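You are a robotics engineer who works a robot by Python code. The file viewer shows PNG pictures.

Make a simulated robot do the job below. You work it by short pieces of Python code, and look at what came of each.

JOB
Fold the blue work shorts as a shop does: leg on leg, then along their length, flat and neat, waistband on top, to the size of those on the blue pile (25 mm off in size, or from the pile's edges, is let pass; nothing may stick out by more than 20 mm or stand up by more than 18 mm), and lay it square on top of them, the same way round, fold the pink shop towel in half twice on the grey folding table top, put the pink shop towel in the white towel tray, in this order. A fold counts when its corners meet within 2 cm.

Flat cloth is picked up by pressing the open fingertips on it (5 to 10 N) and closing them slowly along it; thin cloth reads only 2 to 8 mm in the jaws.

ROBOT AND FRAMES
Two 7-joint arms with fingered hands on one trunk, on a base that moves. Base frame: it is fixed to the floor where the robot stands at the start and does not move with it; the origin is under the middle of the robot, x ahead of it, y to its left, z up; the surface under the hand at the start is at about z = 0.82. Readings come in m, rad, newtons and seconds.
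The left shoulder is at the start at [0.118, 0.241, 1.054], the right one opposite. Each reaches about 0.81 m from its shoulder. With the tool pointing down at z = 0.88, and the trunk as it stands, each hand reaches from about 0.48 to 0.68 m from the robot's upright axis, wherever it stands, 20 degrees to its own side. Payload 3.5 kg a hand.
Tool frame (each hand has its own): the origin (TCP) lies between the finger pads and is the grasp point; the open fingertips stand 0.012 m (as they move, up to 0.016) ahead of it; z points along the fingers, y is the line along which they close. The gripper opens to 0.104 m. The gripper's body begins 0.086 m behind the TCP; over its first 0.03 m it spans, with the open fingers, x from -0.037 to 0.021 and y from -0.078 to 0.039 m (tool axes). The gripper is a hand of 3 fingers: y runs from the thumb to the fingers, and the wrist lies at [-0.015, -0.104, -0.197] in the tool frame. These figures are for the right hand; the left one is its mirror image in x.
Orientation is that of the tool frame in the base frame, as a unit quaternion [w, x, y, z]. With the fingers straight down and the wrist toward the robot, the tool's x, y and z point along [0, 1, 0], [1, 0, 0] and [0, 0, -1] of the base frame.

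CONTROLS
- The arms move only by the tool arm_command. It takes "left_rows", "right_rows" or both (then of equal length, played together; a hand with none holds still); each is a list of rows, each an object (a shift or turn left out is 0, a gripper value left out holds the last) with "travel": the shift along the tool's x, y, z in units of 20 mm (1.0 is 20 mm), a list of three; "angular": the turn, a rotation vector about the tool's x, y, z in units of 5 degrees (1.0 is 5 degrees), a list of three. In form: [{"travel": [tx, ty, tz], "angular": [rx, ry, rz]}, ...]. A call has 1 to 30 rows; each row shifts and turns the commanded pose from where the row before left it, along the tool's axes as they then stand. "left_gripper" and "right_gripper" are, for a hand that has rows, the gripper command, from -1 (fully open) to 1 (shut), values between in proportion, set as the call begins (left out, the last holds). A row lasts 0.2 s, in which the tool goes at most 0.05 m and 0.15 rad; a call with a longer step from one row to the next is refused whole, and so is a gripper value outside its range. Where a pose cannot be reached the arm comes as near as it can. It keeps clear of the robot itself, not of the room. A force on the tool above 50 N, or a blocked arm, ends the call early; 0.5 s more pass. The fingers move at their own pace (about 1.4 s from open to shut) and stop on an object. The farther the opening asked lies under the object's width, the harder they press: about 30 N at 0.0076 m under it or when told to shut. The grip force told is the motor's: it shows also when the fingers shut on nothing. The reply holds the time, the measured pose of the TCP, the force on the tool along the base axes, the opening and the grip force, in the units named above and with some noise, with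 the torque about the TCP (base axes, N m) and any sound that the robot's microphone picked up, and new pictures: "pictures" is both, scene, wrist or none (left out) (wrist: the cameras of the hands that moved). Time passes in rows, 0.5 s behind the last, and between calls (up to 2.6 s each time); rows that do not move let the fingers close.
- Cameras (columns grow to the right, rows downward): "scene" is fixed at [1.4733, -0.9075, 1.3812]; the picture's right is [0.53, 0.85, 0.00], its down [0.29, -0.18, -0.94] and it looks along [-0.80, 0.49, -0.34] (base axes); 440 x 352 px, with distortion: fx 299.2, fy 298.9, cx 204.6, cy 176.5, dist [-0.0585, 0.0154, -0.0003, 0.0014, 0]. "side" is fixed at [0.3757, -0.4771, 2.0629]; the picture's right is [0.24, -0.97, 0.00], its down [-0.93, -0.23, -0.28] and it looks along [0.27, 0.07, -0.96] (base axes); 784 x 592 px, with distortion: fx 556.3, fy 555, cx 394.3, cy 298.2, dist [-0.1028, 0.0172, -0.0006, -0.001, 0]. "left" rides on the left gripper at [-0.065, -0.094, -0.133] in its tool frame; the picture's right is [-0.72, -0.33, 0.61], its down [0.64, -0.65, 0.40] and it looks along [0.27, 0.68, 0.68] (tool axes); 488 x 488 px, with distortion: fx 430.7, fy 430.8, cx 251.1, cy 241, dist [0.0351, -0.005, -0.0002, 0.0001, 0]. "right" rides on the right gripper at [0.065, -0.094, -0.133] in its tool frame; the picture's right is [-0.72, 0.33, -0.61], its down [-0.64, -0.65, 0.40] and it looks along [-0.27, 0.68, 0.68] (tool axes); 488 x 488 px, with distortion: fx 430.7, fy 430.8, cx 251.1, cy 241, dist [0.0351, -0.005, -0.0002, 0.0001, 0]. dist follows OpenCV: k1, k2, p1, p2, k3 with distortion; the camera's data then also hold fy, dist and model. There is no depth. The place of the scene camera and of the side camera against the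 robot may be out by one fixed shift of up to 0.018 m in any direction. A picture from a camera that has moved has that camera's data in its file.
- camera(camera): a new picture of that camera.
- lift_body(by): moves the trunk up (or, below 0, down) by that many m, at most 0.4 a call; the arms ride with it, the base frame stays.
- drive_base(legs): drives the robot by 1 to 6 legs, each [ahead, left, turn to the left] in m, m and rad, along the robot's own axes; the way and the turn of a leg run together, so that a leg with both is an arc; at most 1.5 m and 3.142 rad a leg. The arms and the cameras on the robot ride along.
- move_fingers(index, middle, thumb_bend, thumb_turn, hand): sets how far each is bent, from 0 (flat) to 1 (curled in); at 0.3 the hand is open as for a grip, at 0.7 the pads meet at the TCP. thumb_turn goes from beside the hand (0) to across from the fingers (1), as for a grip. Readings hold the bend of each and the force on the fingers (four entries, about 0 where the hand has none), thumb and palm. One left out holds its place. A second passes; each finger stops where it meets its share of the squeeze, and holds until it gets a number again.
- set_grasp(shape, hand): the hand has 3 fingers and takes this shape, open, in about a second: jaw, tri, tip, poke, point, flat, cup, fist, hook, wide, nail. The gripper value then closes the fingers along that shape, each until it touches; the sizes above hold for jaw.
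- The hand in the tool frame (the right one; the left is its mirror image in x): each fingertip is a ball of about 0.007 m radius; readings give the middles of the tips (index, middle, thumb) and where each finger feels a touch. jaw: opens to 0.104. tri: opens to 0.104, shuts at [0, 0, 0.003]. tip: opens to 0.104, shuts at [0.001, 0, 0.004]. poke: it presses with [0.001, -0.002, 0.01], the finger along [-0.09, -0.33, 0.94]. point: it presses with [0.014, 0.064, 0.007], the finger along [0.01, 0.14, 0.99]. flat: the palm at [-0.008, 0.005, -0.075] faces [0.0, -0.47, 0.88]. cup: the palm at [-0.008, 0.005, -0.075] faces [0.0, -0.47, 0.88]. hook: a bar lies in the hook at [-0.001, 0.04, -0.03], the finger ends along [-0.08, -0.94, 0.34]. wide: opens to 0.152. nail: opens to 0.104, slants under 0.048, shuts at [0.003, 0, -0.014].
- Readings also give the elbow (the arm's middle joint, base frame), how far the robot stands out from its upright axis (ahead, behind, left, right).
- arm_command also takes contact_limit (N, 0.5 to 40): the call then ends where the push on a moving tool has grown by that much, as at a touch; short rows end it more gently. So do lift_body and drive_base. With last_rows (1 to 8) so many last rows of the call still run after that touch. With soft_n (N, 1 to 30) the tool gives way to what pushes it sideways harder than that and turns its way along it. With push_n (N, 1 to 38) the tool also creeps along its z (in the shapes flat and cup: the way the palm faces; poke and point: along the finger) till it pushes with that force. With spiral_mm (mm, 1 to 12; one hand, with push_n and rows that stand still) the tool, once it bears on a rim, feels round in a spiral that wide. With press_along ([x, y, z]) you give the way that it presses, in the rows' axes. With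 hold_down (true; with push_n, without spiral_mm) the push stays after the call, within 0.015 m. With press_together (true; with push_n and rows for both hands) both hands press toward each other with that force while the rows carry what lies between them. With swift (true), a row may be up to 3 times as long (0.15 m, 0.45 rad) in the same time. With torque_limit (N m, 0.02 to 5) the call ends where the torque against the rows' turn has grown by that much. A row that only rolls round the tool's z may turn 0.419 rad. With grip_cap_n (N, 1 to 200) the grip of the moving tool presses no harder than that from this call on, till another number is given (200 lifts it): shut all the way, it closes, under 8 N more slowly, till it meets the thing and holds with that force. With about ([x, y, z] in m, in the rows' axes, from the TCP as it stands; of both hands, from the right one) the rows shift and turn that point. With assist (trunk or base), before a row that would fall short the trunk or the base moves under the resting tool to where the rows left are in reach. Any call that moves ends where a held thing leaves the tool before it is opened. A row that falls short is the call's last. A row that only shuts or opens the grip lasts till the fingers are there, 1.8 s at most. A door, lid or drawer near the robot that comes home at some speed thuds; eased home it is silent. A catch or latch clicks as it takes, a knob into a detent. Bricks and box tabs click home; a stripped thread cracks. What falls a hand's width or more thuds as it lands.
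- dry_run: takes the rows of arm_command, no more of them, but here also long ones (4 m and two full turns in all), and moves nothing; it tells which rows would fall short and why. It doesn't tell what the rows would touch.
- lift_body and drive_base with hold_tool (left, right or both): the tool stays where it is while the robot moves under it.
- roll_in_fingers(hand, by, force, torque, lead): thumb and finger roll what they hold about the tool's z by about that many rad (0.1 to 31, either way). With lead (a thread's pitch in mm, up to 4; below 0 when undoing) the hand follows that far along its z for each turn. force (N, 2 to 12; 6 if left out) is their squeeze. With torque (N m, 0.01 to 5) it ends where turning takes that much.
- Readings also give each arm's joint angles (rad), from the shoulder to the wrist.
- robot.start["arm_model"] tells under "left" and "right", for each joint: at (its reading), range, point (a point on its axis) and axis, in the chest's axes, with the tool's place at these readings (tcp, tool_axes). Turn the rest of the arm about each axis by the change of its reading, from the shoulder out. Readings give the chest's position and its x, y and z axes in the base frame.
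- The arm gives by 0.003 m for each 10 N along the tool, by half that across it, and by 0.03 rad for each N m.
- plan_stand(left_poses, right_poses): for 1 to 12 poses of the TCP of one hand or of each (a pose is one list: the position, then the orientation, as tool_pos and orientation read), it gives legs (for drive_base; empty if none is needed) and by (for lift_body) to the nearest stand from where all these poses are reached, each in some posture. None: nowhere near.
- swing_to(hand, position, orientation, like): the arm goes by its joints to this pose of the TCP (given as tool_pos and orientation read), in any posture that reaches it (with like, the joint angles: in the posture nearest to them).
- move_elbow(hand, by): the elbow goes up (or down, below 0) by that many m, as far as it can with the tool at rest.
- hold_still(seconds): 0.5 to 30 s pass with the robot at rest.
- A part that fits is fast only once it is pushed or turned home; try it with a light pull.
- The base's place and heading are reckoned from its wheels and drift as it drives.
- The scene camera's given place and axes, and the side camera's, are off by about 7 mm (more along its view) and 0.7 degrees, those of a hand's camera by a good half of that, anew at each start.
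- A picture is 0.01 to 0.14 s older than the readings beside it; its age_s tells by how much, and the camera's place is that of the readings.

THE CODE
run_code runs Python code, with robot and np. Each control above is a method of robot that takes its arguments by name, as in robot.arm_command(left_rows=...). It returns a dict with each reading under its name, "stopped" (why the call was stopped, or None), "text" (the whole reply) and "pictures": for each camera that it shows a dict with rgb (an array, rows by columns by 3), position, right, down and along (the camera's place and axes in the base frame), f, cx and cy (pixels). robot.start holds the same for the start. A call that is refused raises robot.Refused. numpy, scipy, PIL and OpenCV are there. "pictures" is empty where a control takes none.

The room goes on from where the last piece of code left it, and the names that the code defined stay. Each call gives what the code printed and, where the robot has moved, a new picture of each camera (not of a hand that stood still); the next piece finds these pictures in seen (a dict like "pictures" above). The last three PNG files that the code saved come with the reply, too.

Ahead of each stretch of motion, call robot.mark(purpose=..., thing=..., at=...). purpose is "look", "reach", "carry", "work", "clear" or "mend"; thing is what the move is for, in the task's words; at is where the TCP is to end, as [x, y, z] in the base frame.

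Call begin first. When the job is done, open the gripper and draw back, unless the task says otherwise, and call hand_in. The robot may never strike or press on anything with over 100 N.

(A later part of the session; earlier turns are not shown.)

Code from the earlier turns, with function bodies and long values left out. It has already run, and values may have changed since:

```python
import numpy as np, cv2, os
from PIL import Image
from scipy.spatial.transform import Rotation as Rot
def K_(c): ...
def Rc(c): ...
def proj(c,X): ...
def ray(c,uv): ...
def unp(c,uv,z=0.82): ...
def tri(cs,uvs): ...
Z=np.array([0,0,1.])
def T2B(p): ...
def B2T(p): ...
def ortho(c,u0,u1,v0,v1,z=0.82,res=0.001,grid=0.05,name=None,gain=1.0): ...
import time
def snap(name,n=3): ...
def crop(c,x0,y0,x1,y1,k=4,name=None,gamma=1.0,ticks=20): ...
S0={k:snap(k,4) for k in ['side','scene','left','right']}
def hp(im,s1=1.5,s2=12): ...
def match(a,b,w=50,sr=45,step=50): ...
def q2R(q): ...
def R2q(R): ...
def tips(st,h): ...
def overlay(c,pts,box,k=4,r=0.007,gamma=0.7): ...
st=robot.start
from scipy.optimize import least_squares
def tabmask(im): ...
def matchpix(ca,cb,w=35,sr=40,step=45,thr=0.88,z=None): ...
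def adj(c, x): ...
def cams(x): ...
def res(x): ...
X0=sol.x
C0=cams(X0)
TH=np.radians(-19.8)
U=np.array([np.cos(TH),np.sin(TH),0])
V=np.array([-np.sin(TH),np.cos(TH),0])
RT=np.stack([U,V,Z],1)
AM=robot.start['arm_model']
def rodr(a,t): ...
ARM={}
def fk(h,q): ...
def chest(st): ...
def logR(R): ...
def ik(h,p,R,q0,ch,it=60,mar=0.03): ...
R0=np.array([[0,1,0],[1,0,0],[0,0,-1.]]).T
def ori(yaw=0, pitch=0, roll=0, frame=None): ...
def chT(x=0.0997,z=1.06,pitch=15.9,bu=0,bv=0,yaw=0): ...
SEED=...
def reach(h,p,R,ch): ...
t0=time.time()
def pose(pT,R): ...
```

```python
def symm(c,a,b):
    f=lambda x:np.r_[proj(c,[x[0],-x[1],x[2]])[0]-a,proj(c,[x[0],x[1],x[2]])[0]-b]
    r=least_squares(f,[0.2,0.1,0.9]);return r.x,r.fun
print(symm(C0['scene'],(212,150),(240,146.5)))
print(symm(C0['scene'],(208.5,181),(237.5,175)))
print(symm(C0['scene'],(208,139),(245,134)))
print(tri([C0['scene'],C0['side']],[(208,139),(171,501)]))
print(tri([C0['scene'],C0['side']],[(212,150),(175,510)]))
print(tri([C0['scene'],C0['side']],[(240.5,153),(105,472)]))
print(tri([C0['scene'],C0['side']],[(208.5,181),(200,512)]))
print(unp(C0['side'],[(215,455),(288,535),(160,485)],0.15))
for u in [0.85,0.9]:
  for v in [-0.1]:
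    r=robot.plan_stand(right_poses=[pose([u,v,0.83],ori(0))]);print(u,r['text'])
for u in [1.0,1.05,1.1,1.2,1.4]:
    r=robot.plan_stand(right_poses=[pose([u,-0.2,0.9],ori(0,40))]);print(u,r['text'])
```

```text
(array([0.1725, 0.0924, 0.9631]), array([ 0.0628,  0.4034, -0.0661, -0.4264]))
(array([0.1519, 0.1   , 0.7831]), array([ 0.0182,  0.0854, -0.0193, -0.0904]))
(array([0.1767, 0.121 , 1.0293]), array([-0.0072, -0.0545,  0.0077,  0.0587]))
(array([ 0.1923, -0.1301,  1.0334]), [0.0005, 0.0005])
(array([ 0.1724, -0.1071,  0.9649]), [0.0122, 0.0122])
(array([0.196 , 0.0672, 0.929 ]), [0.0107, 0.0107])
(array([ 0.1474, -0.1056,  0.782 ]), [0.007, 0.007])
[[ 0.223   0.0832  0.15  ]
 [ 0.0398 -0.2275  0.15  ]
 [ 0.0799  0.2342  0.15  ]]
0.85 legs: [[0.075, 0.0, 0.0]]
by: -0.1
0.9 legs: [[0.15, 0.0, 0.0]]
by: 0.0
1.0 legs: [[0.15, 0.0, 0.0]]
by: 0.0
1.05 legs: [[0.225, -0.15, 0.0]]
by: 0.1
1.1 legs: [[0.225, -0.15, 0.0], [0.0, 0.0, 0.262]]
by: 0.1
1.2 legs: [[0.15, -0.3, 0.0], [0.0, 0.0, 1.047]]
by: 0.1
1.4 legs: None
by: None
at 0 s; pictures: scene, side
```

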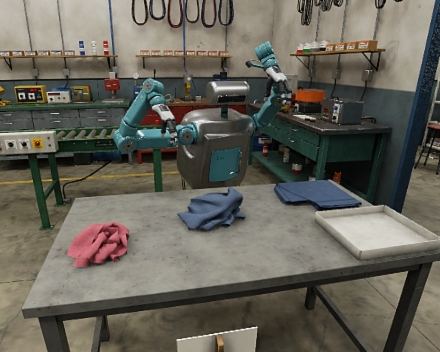

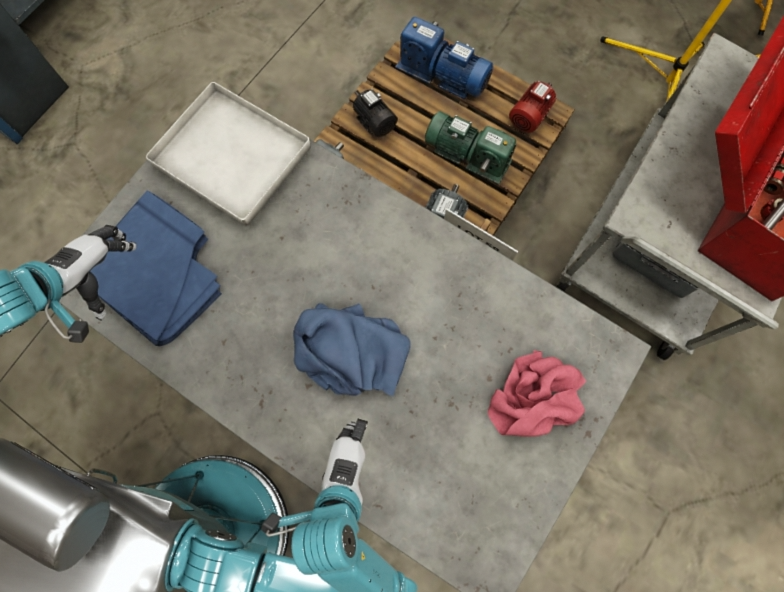

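```python
print('conveyor legs',B2T(unp(C0['scene'],np.array([[140,682],[180,615]])/3,0.0)))
print('bench leg',B2T(unp(C0['scene'],np.array([[1090,612],[750,497]])/3,0.0)))
# from here on: everything in table axes (u ahead, v left)
RT0=RT.copy()
def camT(c,R,t=np.zeros(3)):
    c=dict(c);c['position']=R@c['position']+t
    for k in ['right','down','along']: c[k]=R@c[k]
    return c
FIX={k:{a:b for a,b in camT(C0[k],RT0.T).items() if a!='rgb'} for k in ['side','scene']}
HX={'left':X0[12:18].copy(),'right':X0[18:24].copy()}
OR=RT0.T.copy();Ot=np.zeros(3)   # odometry -> table
RT=np.eye(3);U=np.array([1.,0,0]);V=np.array([0,1.,0])
def O2T(p): return np.array(p,float)@OR.T+Ot
def T2O(p): return (np.array(p,float)-Ot)@OR
def cal(name,c):
    if name in FIX:
        d=dict(FIX[name]);d['rgb']=c['rgb'];return d
    return camT(adj(c,HX[name]),OR,Ot)
ST=dict(robot.start)
def upd(r):
    for k,v in r.items():
        if k!='pictures': ST[k]=v
    return r
RAW={}
def look(name,n=2):
    rs=[robot.camera(camera=name) for i in range(n)]
    c=dict(rs[-1]['pictures'][name]);c['rgb']=np.mean([x['pictures'][name]['rgb'].astype(float) for x in rs],0).round().astype(np.uint8)
    c['position']=np.mean([x['pictures'][name]['position'] for x in rs],0)
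    RAW[name]=c
    return cal(name,c)
REF=cal('side',S0['side'])
def cur(h): return O2T(ST[h+'_tool_pos']),OR@q2R(ST[h+'_orientation'])
def tipsT(h): return O2T(tips(ST,h))
def chN():
    cp,cR=chest(ST);return O2T(cp),OR@cR
def baseT():
    x,y,a=ST['robot x, y, heading'];p=O2T([x,y,0]);return p[0],p[1],np.degrees(a+np.arctan2(OR[1,0],OR[0,0]))
def ypr(R):
    e=Rot.from_matrix(R@R0.T).as_euler('ZYX',degrees=True);return np.array([e[0],-e[1],e[2]]).round(1)
def show(r=None):
    if r is not None and r.get('stopped'): print('STOPPED:',r['stopped'])
    for h in ['left','right']:
        p,R=cur(h);print(h,p,ypr(R),'F',(OR@np.array(ST[h+'_ft_force'])).round(1),'open',ST[h+'_opening'],'grip',ST[h+'_grip_force'],'ff',ST[h+'_finger forces'],'elb',O2T(ST[h+'_elbow']).round(2))
    print('t',ST['clock'],'base',np.round(baseT(),3),'chest',chN()[0])
from scipy.interpolate import CubicSpline,PchipInterpolator
def path(keys,v=0.04,w=0.12,n=None,ease=True):
    # keys: {hand:[(p,R),...]} equal lengths; start pose is added. returns poses per row
    Ks={h:[cur(h)]+[(np.array(p,float),R) for p,R in k] for h,k in keys.items()}
    m=len(next(iter(Ks.values())))
    dt=[max(max(np.linalg.norm(k[i+1][0]-k[i][0])/v,np.linalg.norm(logR(k[i][1].T@k[i+1][1]))/w,1e-2) for k in Ks.values()) for i in range(m-1)]
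    t=np.r_[0,np.cumsum(dt)]
    N=n or int(np.ceil(t[-1]+(1 if ease else 0)))
    st_=np.ones(N)
    if ease and N>=3: st_[0]=st_[-1]=0.5
    ts=np.cumsum(st_)/st_.sum()*t[-1];out={}
    for h,k in Ks.items():
        Pp=PchipInterpolator(t,np.array([a for a,b in k]))(ts)
        Q=np.array([Rot.from_matrix(b).as_quat() for a,b in k])
        for i in range(1,m):
            if Q[i]@Q[i-1]<0: Q[i]*=-1
        Rr=Rot.from_quat(PchipInterpolator(t,Q)(ts)).as_matrix()
        out[h]=list(zip(Pp,Rr))
    return out
def torows(h,poses,start=None):
    p,R=start or cur(h);rows=[]
    for p2,R2 in poses:
        rows.append({'travel':[float(x) for x in R.T@(p2-p)/0.02],'angular':[float(x) for x in logR(R.T@R2)/np.radians(5)]});p,R=p2,R2
    return rows
def dry(ps):
    r=robot.dry_run(**{h+'_rows':torows(h,p)[:30] for h,p in ps.items()});print('dry:',len(next(iter(ps.values()))),'rows;',r['text']);return r
def run(ps,grip=None,quiet=False,**kw):
    a={h+'_rows':torows(h,p) for h,p in ps.items()}
    for h,g in (grip or {}).items(): a[h+'_gripper']=float(g)
    r=upd(robot.arm_command(**a,**kw))
    if not quiet or r.get('stopped'): show(r)
    return r
def gv(o): return 1-2*o/0.104
def mark(purpose,thing,p): robot.mark(purpose=purpose,thing=thing,at=[float(x) for x in T2O(p)])
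def leg_to(u,v,yaw):
    bu,bv,by=baseT();th=np.radians(yaw-by);d=rodr(Z,-np.radians(by))@np.array([u-bu,v-bv,0])
    if abs(th)<1e-4: return [float(d[0]),float(d[1]),float(th)]
    Mx=np.array([[np.sin(th),-(1-np.cos(th))],[1-np.cos(th),np.sin(th)]])/th
    a=np.linalg.solve(Mx,d[:2]);return [float(a[0]),float(a[1]),float(th)]
show();print(leg_to(0.07,-0.13,0))
ortho(REF,0.48,0.82,-0.33,0.07,z=0.83,res=0.0004,name='a.png',gain=1.4,grid=0.02);
```

```text
conveyor legs [[-0.9203 -1.331   0.    ]
 [-1.4031 -1.3281  0.    ]]
bench leg [[-0.8226  1.8928  0.    ]
 [-2.3244  1.119   0.    ]]
left [0.4908 0.1729 1.251 ] [19.6  0.1  0.1] F [ 0.3 -0.1  0. ] open 0.1035 grip 0.0 ff [0.0, 0.0, 0.0, 0.1, 0.0, 0.0] elb [0.25 0.3  1.25]
right [ 0.4654 -0.2802  1.1031] [19.8 -0.   0. ] F [ 0.2 -1.1 -0.5] open 0.1037 grip 0.1 ff [0.0, 0.1, 0.0, 0.0, 0.0, 0.0] elb [ 0.31 -0.47  1.07]
t 0.0 base [ 0.003 -0.002 20.144] chest [0.0939 0.0334 1.06  ]
[0.04401621021224174, -0.13821480063262317, -0.3515751918948773]
at 0 s; pictures: a.png
```

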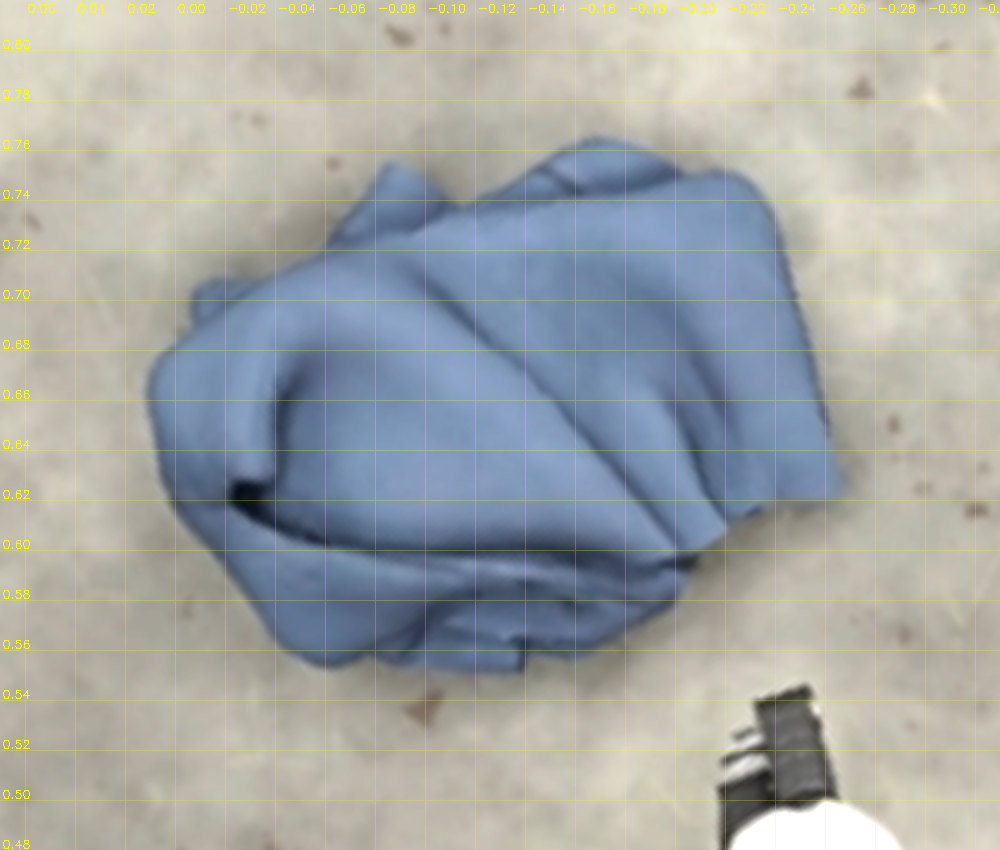

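```python
mark('reach','blue work shorts',[0.41,-0.55,1.10])
r=upd(robot.drive_base(legs=[leg_to(0.07,-0.13,0)]));show(r)
S1={k:look(k,3) for k in ['side','scene','left','right']}
for h in ['left','right']:
    m=matchpix(REF,S1[h],thr=0.85)
    if len(m): 
        d=unp(REF,m[:,:2])-unp(S1[h],m[:,2:]);print(h,len(m),d.mean(0),d.std(0),unp(REF,m[:,:2]).mean(0))
Image.fromarray(np.hstack([S1['left']['rgb'],S1['right']['rgb']])).save('a.png')
```

```text
left [ 0.5858 -0.1383  1.2513] [-0.7 -0.1  0.1] F [0.2 0.2 0. ] open 0.1035 grip 0.2 ff [0.0, 0.0, 0.0, 0.0, 0.0, 0.0] elb [0.41 0.06 1.25]
right [ 0.404  -0.5515  1.1027] [-0.6  0.1  0.1] F [ 0.2 -0.  -0.1] open 0.1037 grip 0.1 ff [0.0, 0.1, 0.1, 0.0, 0.1, 0.0] elb [ 0.19 -0.67  1.06]
t 1.9 base [ 0.069 -0.128 -0.712] chest [ 0.1634 -0.1291  1.0594]
left 37 [ 0.002   0.0046 -0.    ] [0.0006 0.0003 0.    ] [ 0.9126 -0.1134  0.82  ]
right 30 [ 0.0022  0.0025 -0.    ] [0.0007 0.0011 0.    ] [ 0.7077 -0.4955  0.82  ]
at 2 s; pictures: scene, right, left, side, a.png
```

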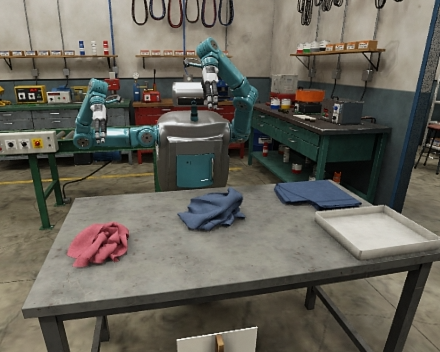

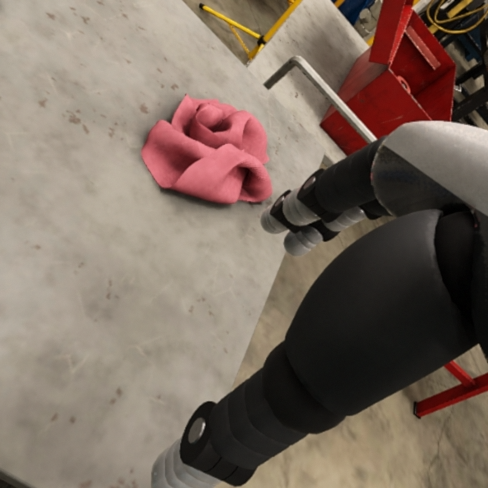

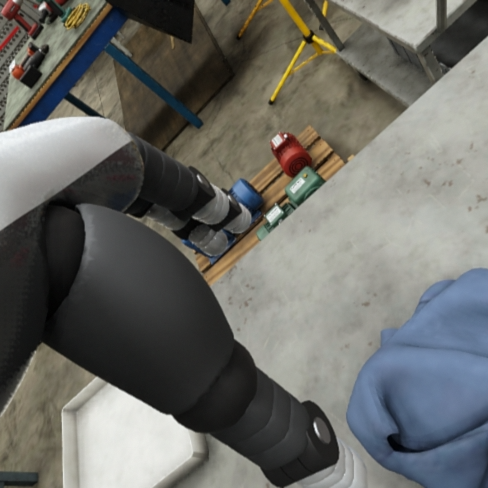

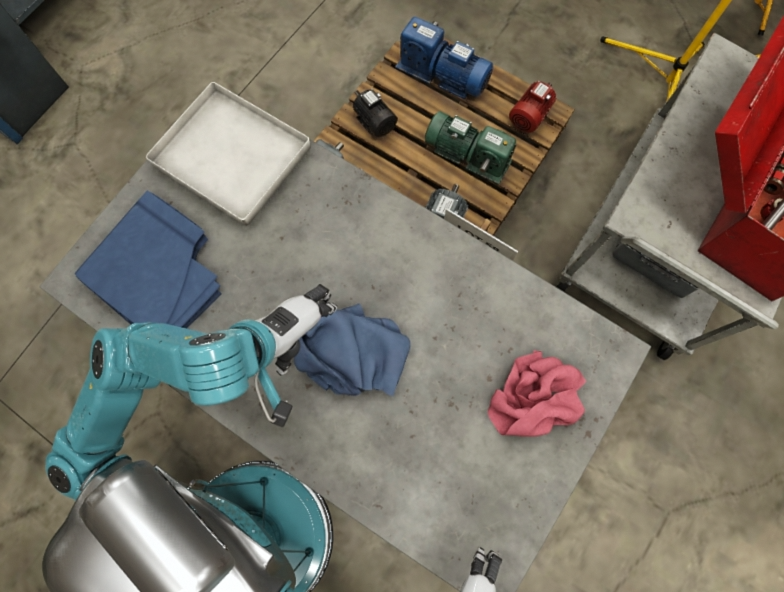

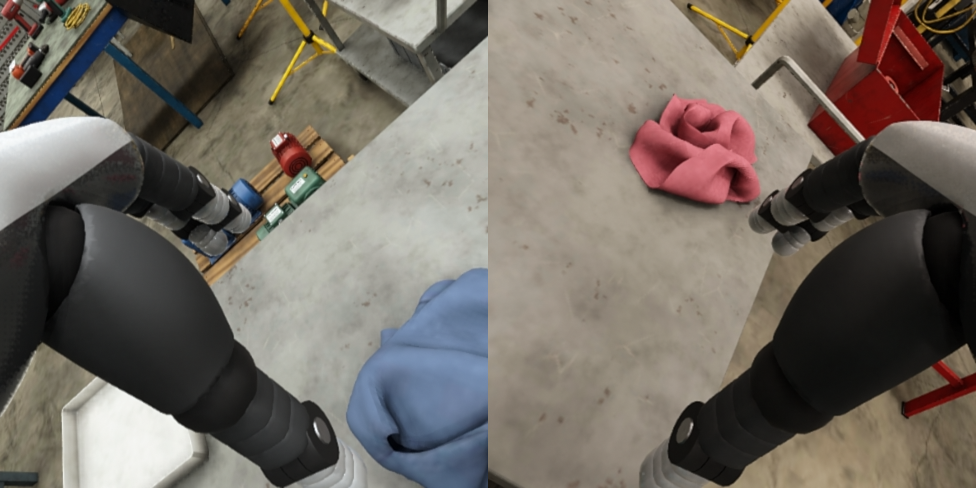

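```python
REFS=[REF,S1['side']]
def register(cs=None,apply=True,rot=True,ref=None):
    global OR,Ot
    cs=cs or [look('left'),look('right')];A=[];B=[]
    for c in cs:
        for rf in (ref or REFS[-2:]):
            m=matchpix(rf,c,thr=0.87,sr=25)
            if len(m): A.append(unp(rf,m[:,:2]));B.append(unp(c,m[:,2:]))
    if not A: print('no match');return
    A=np.vstack(A);B=np.vstack(B);b0=np.r_[baseT()[:2],0]
    f=lambda x:np.r_[(((B-b0)@rodr(Z,x[2]).T+b0+[x[0],x[1],0]-A)[:,:2]/0.002/np.sqrt(max(1,len(A)/10))).ravel(),x[2]/(0.004 if rot else 1e-5)]
    x=least_squares(f,np.zeros(3),loss='soft_l1',x_scale=0.01).x
    print('register',len(A),x,'rms',np.sqrt(np.mean(((B-b0)@rodr(Z,x[2]).T+b0+[x[0],x[1],0]-A)[:,:2]**2)))
    if apply:
        Rz=rodr(Z,x[2]);OR=Rz@OR;Ot=Rz@(Ot-b0)+b0+[x[0],x[1],0]
register([S1['left'],S1['right']])
PILE=S1['side']
ortho(PILE,0.36,0.76,0.15,0.6,z=0.84,res=0.0005,name='b.png',gain=1.5,grid=0.02)
ps=path({'left':[([0.50,-0.11,0.93],ori(-20))],'right':[([0.575,-0.305,0.92],ori(35))]})
dry(ps)
```

```text
register 132 [0.0016 0.0015 0.0029] rms 0.0007055860082063814
dry: 10 rows; every row is in reach
left fingertips at the last pose, as now bent (base frame): [[0.472, -0.317, 0.927], [0.484, -0.305, 0.926], [0.387, -0.238, 0.928]]
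right fingertips at the last pose, as now bent (base frame): [[0.488, -0.464, 0.916], [0.494, -0.48, 0.915], [0.377, -0.5, 0.918]]
at 2 s; pictures: scene, side, b.png
```

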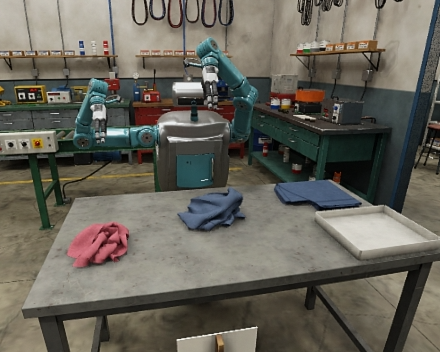

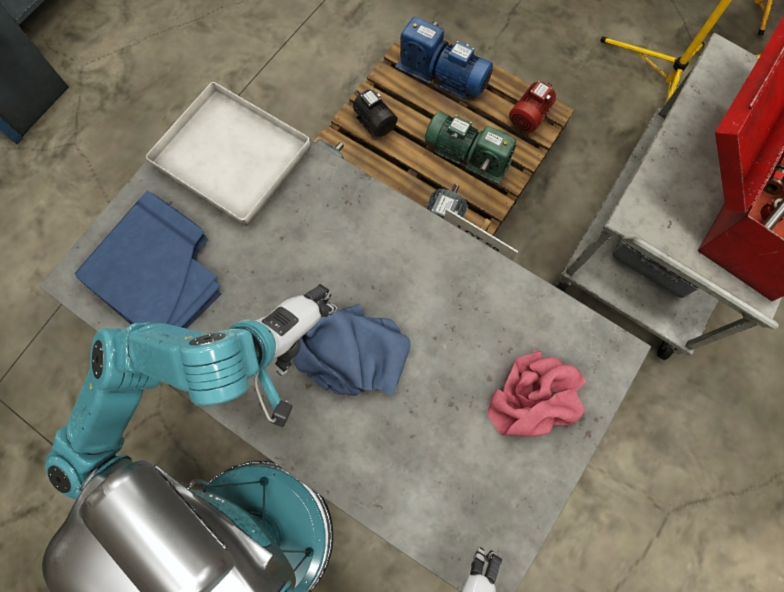

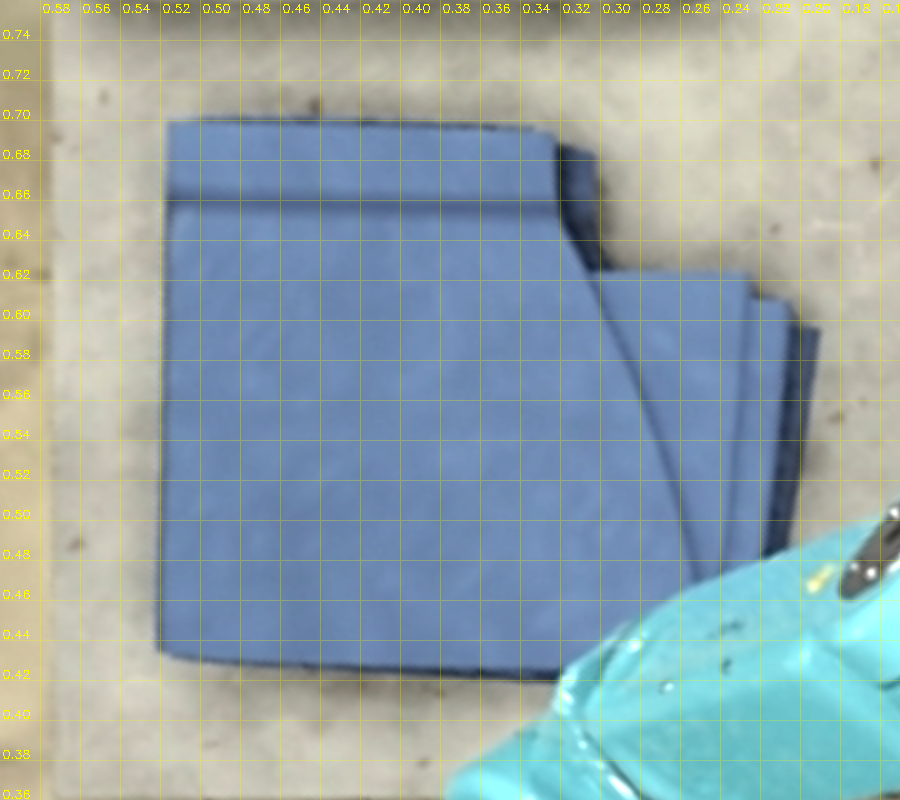

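```python
mark('reach','blue work shorts',[0.575,-0.305,0.92])
ps=path({'left':[([0.50,-0.11,0.93],ori(-20))],'right':[([0.575,-0.305,0.92],ori(35))]})
r=run(ps,grip={'left':gv(0.06),'right':gv(0.06)})
S2={k:look(k,2) for k in ['left','right','side']}
crop(S2['left'],0,0,488,488,2,'a.png',0.75,40);crop(S2['right'],0,0,488,488,2,'b.png',0.75,40)
print(ST['left_fingertips'],ST['right_fingertips'],ST['left_joint angles'],ST['right_joint angles'])
```

```text
left [ 0.5007 -0.1102  0.9298] [-20.1   0.2  -0.2] F [-1.3 -0.9  0.2] open 0.0613 grip 0.2 ff [0.0, 0.0, 0.0, 0.0, 0.0, 0.0] elb [0.46 0.21 1.13]
right [ 0.5752 -0.3066  0.9192] [34.6 -0.2  0. ] F [-0.5  0.8  0.4] open 0.0599 grip 0.1 ff [0.1, 0.0, 0.1, 0.0, 0.1, 0.1] elb [ 0.33 -0.59  1.19]
t 4.4 base [ 0.071 -0.127 -0.547] chest [ 0.1662 -0.1264  1.0568]
[[-0.0065, 0.037, 0.004], [0.011, 0.0371, 0.0036], [0.0002, -0.0378, 0.0039]] [[0.0061, 0.0366, 0.0034], [-0.0116, 0.0372, 0.0038], [-0.0003, -0.0383, 0.0029]] [2.108, 0.442, -1.504, 2.3, 1.211, -1.52, 1.548] [-0.435, 2.257, 0.782, 2.176, 1.581, -0.682, 0.632]
at 4 s; pictures: scene, right, left, side, a.png, b.png
```

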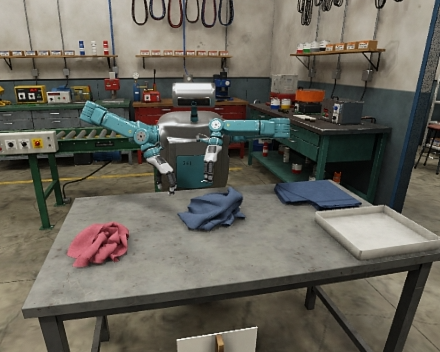

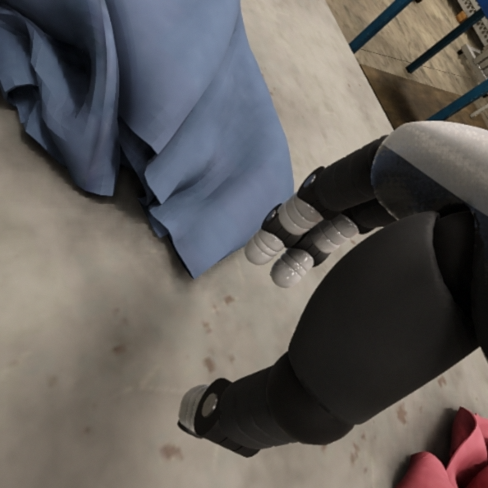

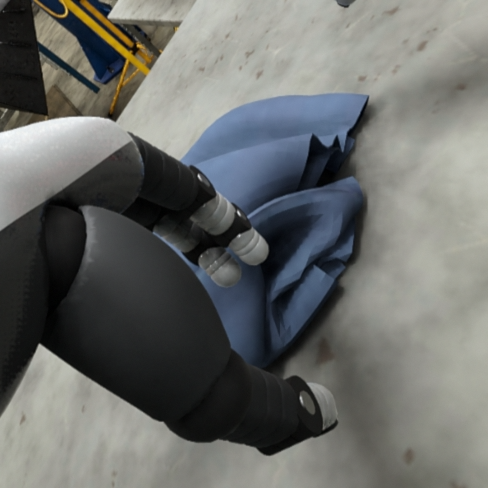

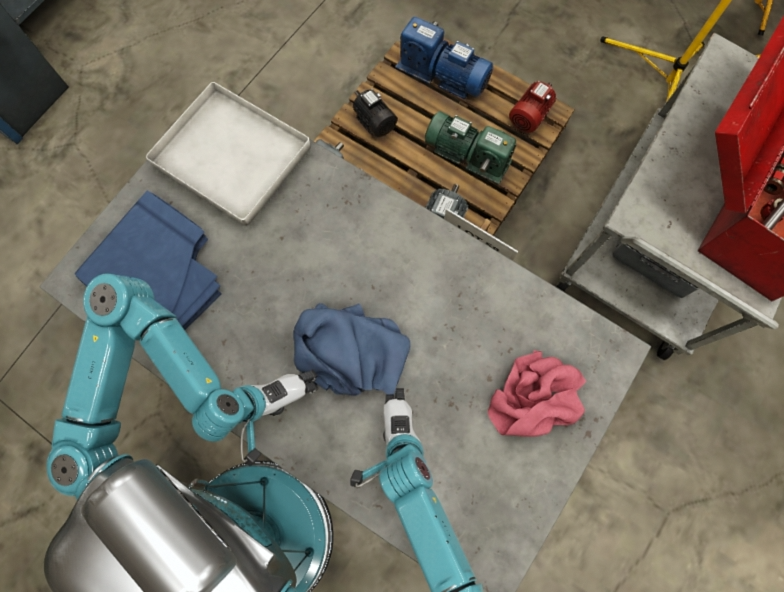

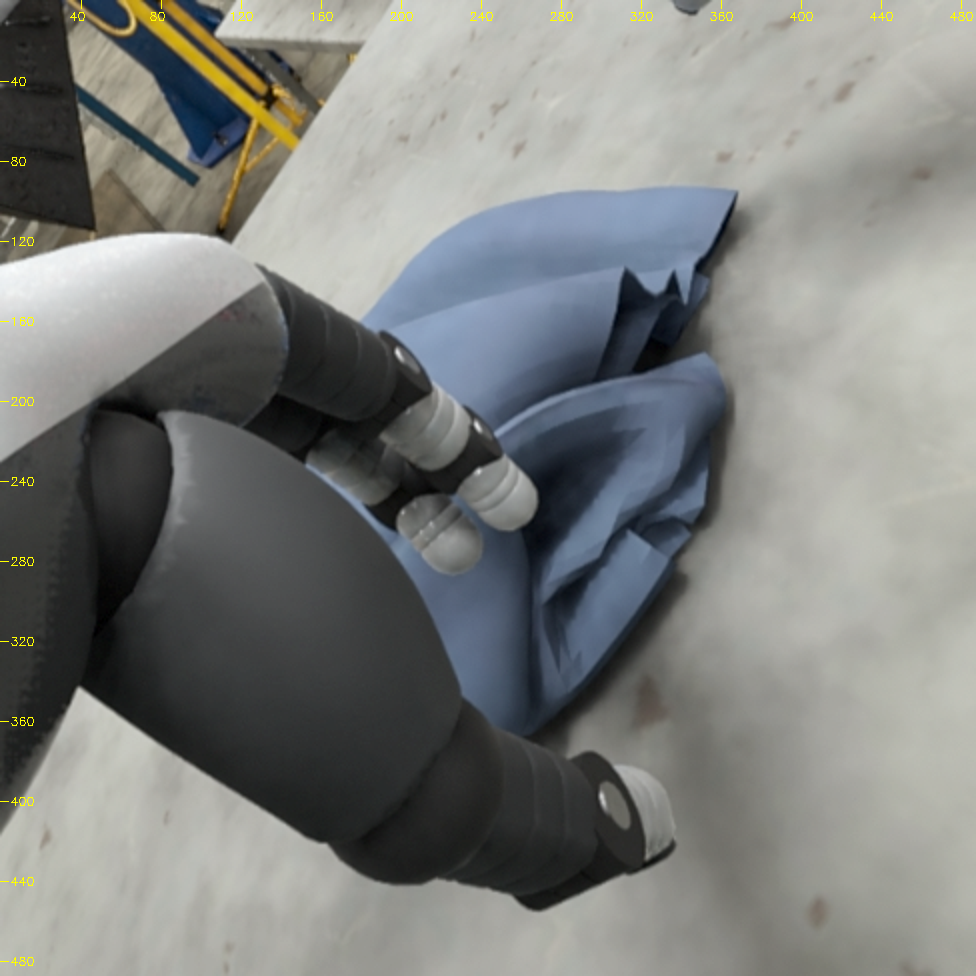

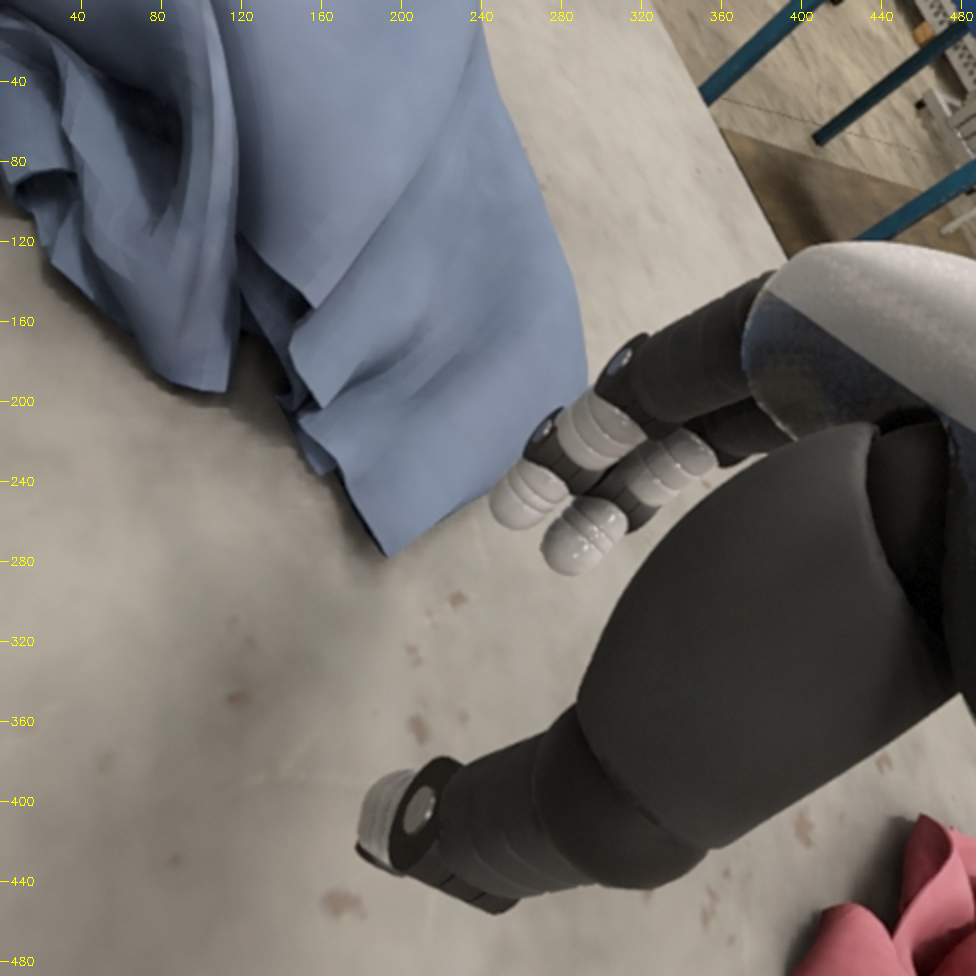

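```python
crop(S2['left'],250,80,390,380,4,'a.png',0.55);crop(S2['right'],0,20,210,290,5,'b.png',0.55)
for n,pts in {'A':dict(right=(193,278),left=(367.5,95),side=(390.5,394.5)),'B':dict(right=(112.5,195.5),left=(352,176)),'C':dict(right=(8,97),left=(337,278),side=(326,389)),
  'C2':dict(right=(37,86),left=(313,264)),'H':dict(right=(157,153),left=(311,133)),'K':dict(right=(25,129),left=(346,264))}.items():
    print(n,*tri([S2[k] for k in pts],list(pts.values())))
```

```text
A [ 0.6221 -0.266   0.8318] [0.0029, 0.0005, 0.0032]
B [ 0.5923 -0.2059  0.829 ] [0.0001, 0.0001]
C [ 0.5534 -0.1392  0.8298] [0.001, 0.0009, 0.0017]
C2 [ 0.5674 -0.139   0.84  ] [0.0002, 0.0002]
H [ 0.5971 -0.2068  0.8782] [0.0005, 0.0005]
K [ 0.5627 -0.1518  0.8169] [0.0003, 0.0003]
at 4 s; pictures: a.png, b.png
```

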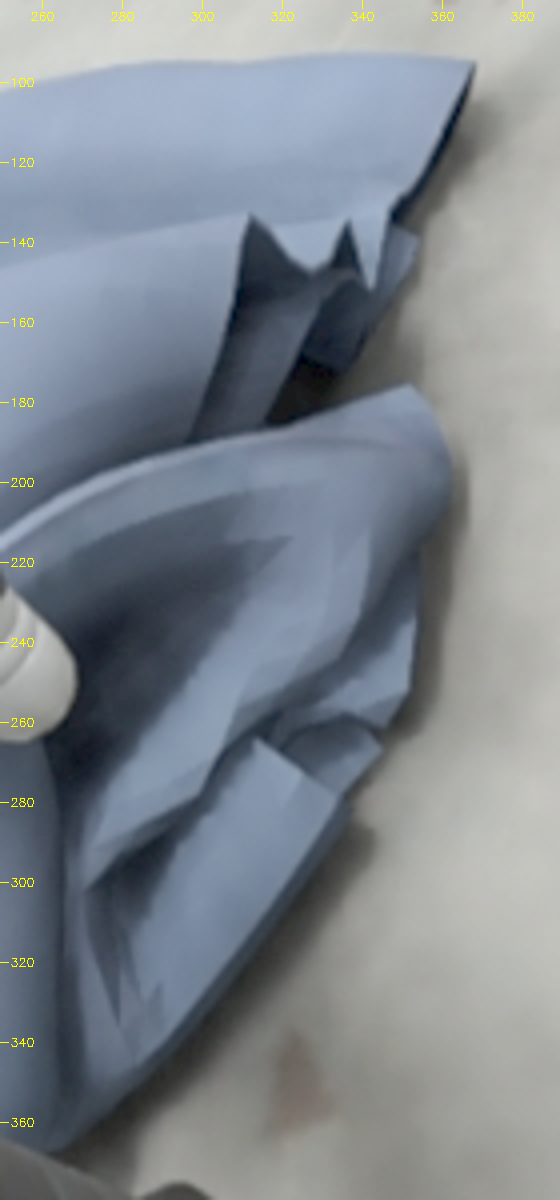

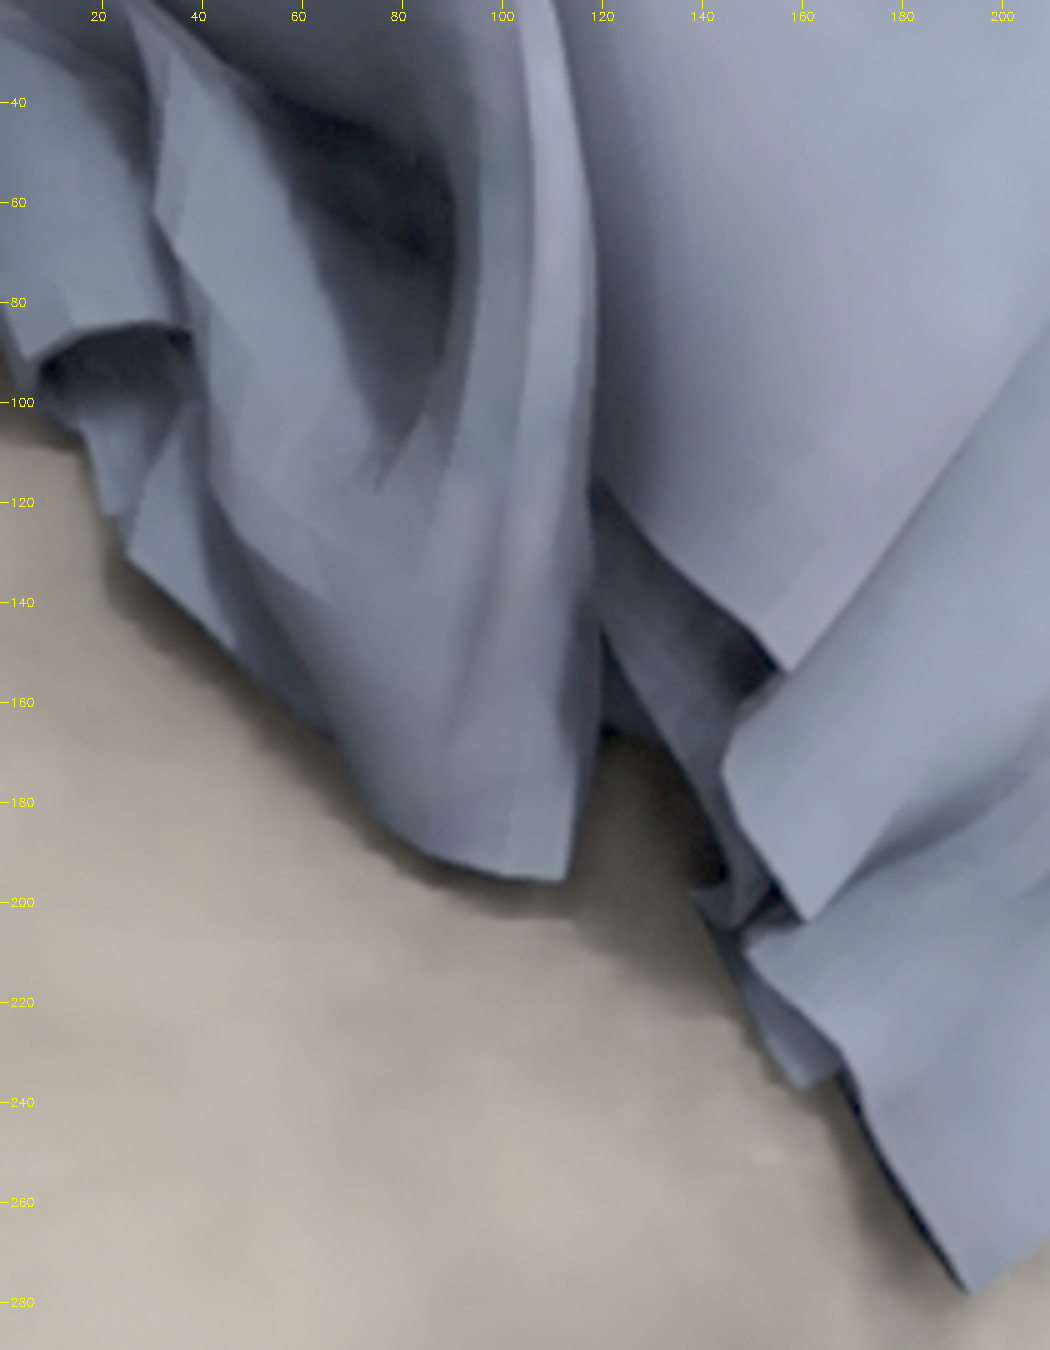

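```python
def still(hs,n): return {h:[cur(h)]*n for h in hs}
def zero(hs,n,grip=None,quiet=False,**kw):
    a={h+'_rows':[{'travel':[0,0,0],'angular':[0,0,0]}]*n for h in hs}
    for h,g in (grip or {}).items(): a[h+'_gripper']=float(g)
    r=upd(robot.arm_command(**a,**kw))
    if not quiet or r.get('stopped'): show(r)
    return r
pL=np.array([0.556,-0.124,0.842]);pR=np.array([0.635,-0.254,0.842])
mark('reach','blue work shorts',pR)
ps=path({'left':[(pL+[-0.006,0,0.035],ori(-12)),(pL,ori(-10))],'right':[(pR+[-0.008,-0.006,0.035],ori(38)),(pR,ori(38))]},v=0.03)
r=dry(ps)
if 'every row is in reach' in r['text']:
    r=run(ps,grip={'left':gv(0.042),'right':gv(0.052)})
    r=zero(['left','right'],5,push_n=6)
    print(tipsT('left'),tipsT('right'))
```

```text
dry: 5 rows; every row is in reach
left fingertips at the last pose, as now bent (base frame): [[0.508, -0.331, 0.838], [0.517, -0.316, 0.838], [0.446, -0.288, 0.839]]
right fingertips at the last pose, as now bent (base frame): [[0.541, -0.438, 0.838], [0.547, -0.454, 0.838], [0.472, -0.467, 0.839]]
left [ 0.5565 -0.1246  0.8427] [-10.    0.1   0.2] F [-1.5 -1.7  1.6] open 0.0407 grip 0.0 ff [0.1, 0.0, 0.0, 0.0, 0.1, 0.0] elb [0.48 0.18 1.07]
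right [ 0.634  -0.2534  0.843 ] [38.3  0.2 -0. ] F [ 0.2 -0.2  0.3] open 0.0507 grip 0.2 ff [0.0, 0.1, 0.0, 0.1, 0.1, 0.0] elb [ 0.41 -0.54  1.16]
t 5.8 base [ 0.071 -0.127 -0.547] chest [ 0.1656 -0.1264  1.0571]
left [ 0.5564 -0.1245  0.8398] [-10.    0.5   0.1] F [-0.9  0.1  5.2] open 0.0419 grip 0.1 ff [0.1, 0.0, 0.0, 0.0, 0.0, 0.0] elb [0.48 0.18 1.07]
right [ 0.6345 -0.2539  0.8347] [38.2  0.6 -0. ] F [ 0.1 -0.7  4.1] open 0.0507 grip 0.1 ff [0.0, 0.0, 0.0, 0.0, 0.0, 0.1] elb [ 0.41 -0.53  1.15]
t 7.1 base [ 0.071 -0.127 -0.547] chest [ 0.1657 -0.1269  1.0569]
[[ 0.5832 -0.1348  0.8362]
 [ 0.586  -0.118   0.8358]
 [ 0.5274 -0.1196  0.8369]] [[ 0.6568 -0.2294  0.8307]
 [ 0.6672 -0.242   0.8314]
 [ 0.6078 -0.2749  0.8312]]
at 7 s; pictures: scene, right, left, side
```

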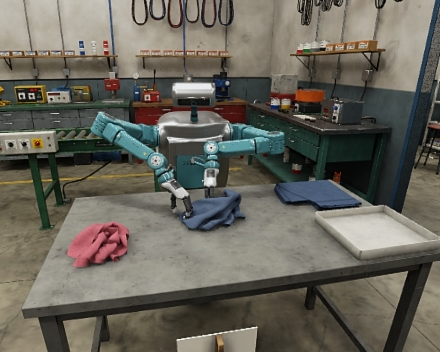

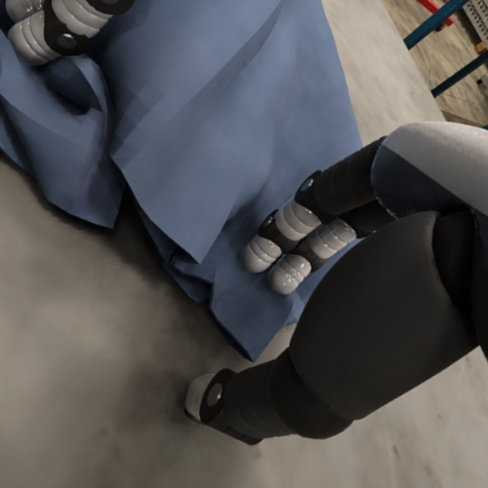

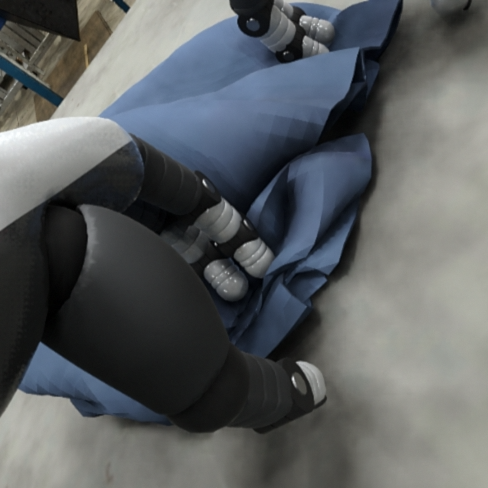

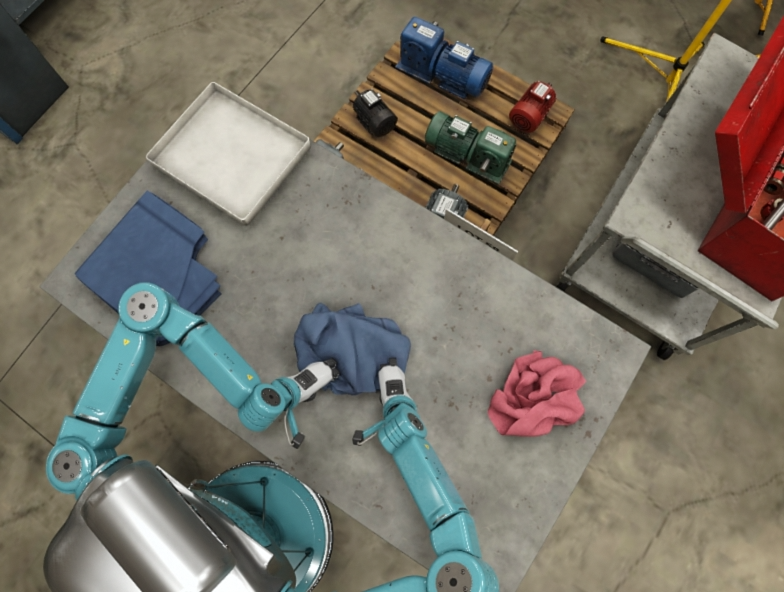

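```python
r=zero(['left','right'],6,grip={'left':1,'right':1},push_n=7)
print(tipsT('left'),tipsT('right'))
```

```text
left [ 0.5571 -0.1237  0.8352] [-9.9  0.2  0.1] F [2.  0.6 5.7] open 0.0 grip 29.6 ff [0.1, 0.0, 0.0, 0.0, 0.0, 0.0] elb [0.48 0.19 1.06]
right [ 0.6343 -0.2534  0.8351] [38.2  0.5 -0.1] F [-0.4 -0.6  5.6] open 0.0 grip 30.4 ff [0.0, 0.0, 0.1, 0.1, 0.1, 0.0] elb [ 0.41 -0.53  1.15]
t 10.3 base [ 0.071 -0.127 -0.547] chest [ 0.1657 -0.1268  1.0569]
[[ 0.5556 -0.1301  0.8322]
 [ 0.5582 -0.1131  0.8324]
 [ 0.5603 -0.1217  0.8341]] [[ 0.6327 -0.2462  0.8312]
 [ 0.6438 -0.2588  0.8303]
 [ 0.6277 -0.2604  0.8308]]
at 11 s; pictures: scene, right, left, side
```

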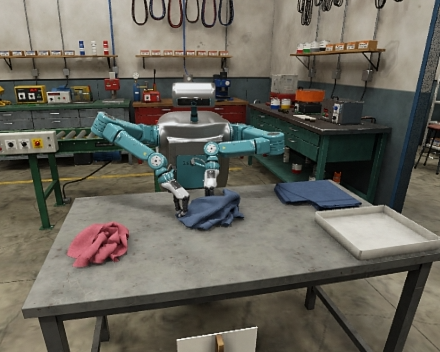

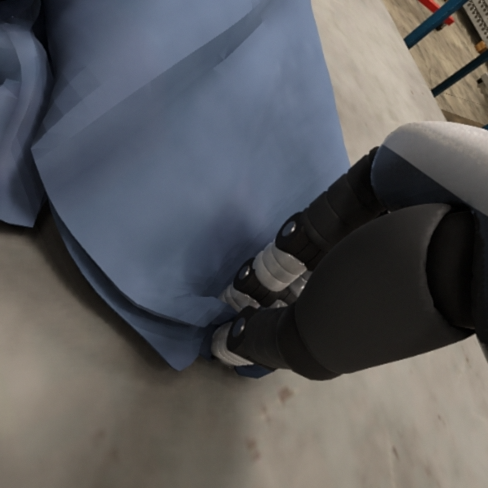

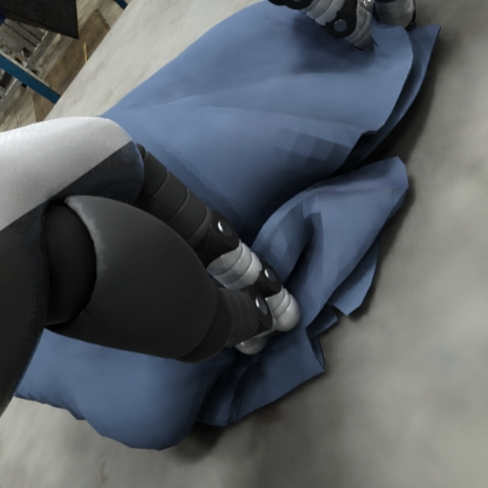

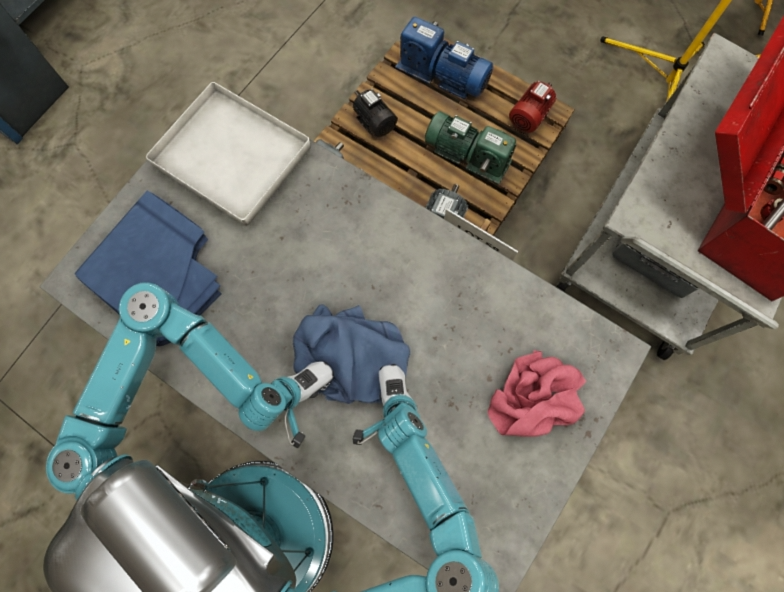

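```python
print(ST['left_bend'],ST['right_bend'],ST['left_fingertips'],ST['right_fingertips'])
print(r['text'])
mark('work','blue work shorts',cur('right')[0]+[0,0,0.04])
ps=path({h:[(cur(h)[0]+[0,0,0.04],cur(h)[1])] for h in ['left','right']},v=0.015)
r=run(ps)
print(ST['left_bend'],ST['right_bend'],ST['left_fingertips'],ST['right_fingertips'])
```

```text
[0.72, 0.72, 0.7, 1.0] [0.7, 0.7, 0.7, 1.0] [[-0.0066, -0.0004, 0.003], [0.0106, -0.0008, 0.0028], [0.0025, 0.0028, 0.0011]] [[0.0067, 0.0032, 0.0039], [-0.0101, 0.0042, 0.0048], [-0.0014, -0.0095, 0.0042]]
clock: 10.3
left_tool_pos: [0.4798, -0.3073, 0.8352]
left_orientation: [0.001, 0.866, 0.501, 0.002]
left_ft_force: [2.1, -0.1, 5.7]
left_mean force: [1.32, -0.23, 5.59]
left_torque: [0.03, -0.03, 0.0]
left_opening: 0.0
left_grip_force: 29.6
left_shape: jaw
left_bend: [0.72, 0.72, 0.7, 1.0]
left_finger forces: [0.1, 0.0, 0.0, 0.0, 0.0, 0.0]
left_fingertips: [[-0.0066, -0.0004, 0.003], [0.0106, -0.0008, 0.0028], [0.0025, 0.0028, 0.0011]]
left_joint angles: [1.908, 0.344, -1.688, 2.105, 0.916, -1.497, 1.656]
left_elbow: [0.5154, 0.0096, 1.064]
right_tool_pos: [0.508, -0.4556, 0.8351]
right_orientation: [0.003, 0.586, 0.81, 0.003]
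right_ft_force: [-0.6, -0.4, 5.6]
right_mean force: [0.52, -0.51, 7.35]
right_torque: [0.06, 0.0, -0.04]
right_opening: 0.0
right_grip_force: 30.4
right_shape: jaw
right_bend: [0.7, 0.7, 0.7, 1.0]
right_finger forces: [0.0, 0.0, 0.1, 0.1, 0.1, 0.0]
right_fingertips: [[0.0067, 0.0032, 0.0039], [-0.0101, 0.0042, 0.0048], [-0.0014, -0.0095, 0.0042]]
right_joint angles: [-0.805, 2.489, 0.866, 1.92, 1.347, -0.525, 0.74]
right_elbow: [0.2043, -0.6432, 1.1509]
left joints allow a turn about the tool's z of: [4.014, -1.745]
right joints allow a turn about the tool's z of: [0.873, 0.0]
trunk travel left (down, up): [-0.153, 0.601]
robot x, y, heading: [0.0219, -0.1445, -0.358]
stands out: [0.615, 0.24, 0.374, 0.481]
chest position: [0.1108, -0.1766, 1.0569]
chest axes: [[0.9003, -0.3365, -0.2762], [0.3501, 0.9367, 0.0], [0.2587, -0.0967, 0.9611]]
left [ 0.5556 -0.1228  0.874 ] [-10.   -0.    0.2] F [ 0.3  1.2 -0.2] open 0.0 grip 30.1 ff [0.1, 0.0, 0.1, 0.1, 0.0, 0.1] elb [0.48 0.19 1.08]
right [ 0.6343 -0.2535  0.871 ] [38.3  0.2 -0. ] F [ 0.5 -0.2  0. ] open 0.0 grip 29.7 ff [0.0, 0.0, 0.1, 0.0, 0.0, 0.1] elb [ 0.4  -0.54  1.17]
t 11.9 base [ 0.071 -0.127 -0.547] chest [ 0.1657 -0.1261  1.06  ]
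[0.7, 0.72, 0.7, 1.0] [0.71, 0.71, 0.7, 1.0] [[-0.0058, 0.0021, 0.0035], [0.0109, 0.0003, 0.0032], [0.0014, 0.0007, 0.0024]] [[0.0055, 0.0011, 0.0041], [-0.0099, 0.0045, 0.004], [-0.0015, -0.0111, 0.0055]]
at 12 s; pictures: scene, right, left, side
```

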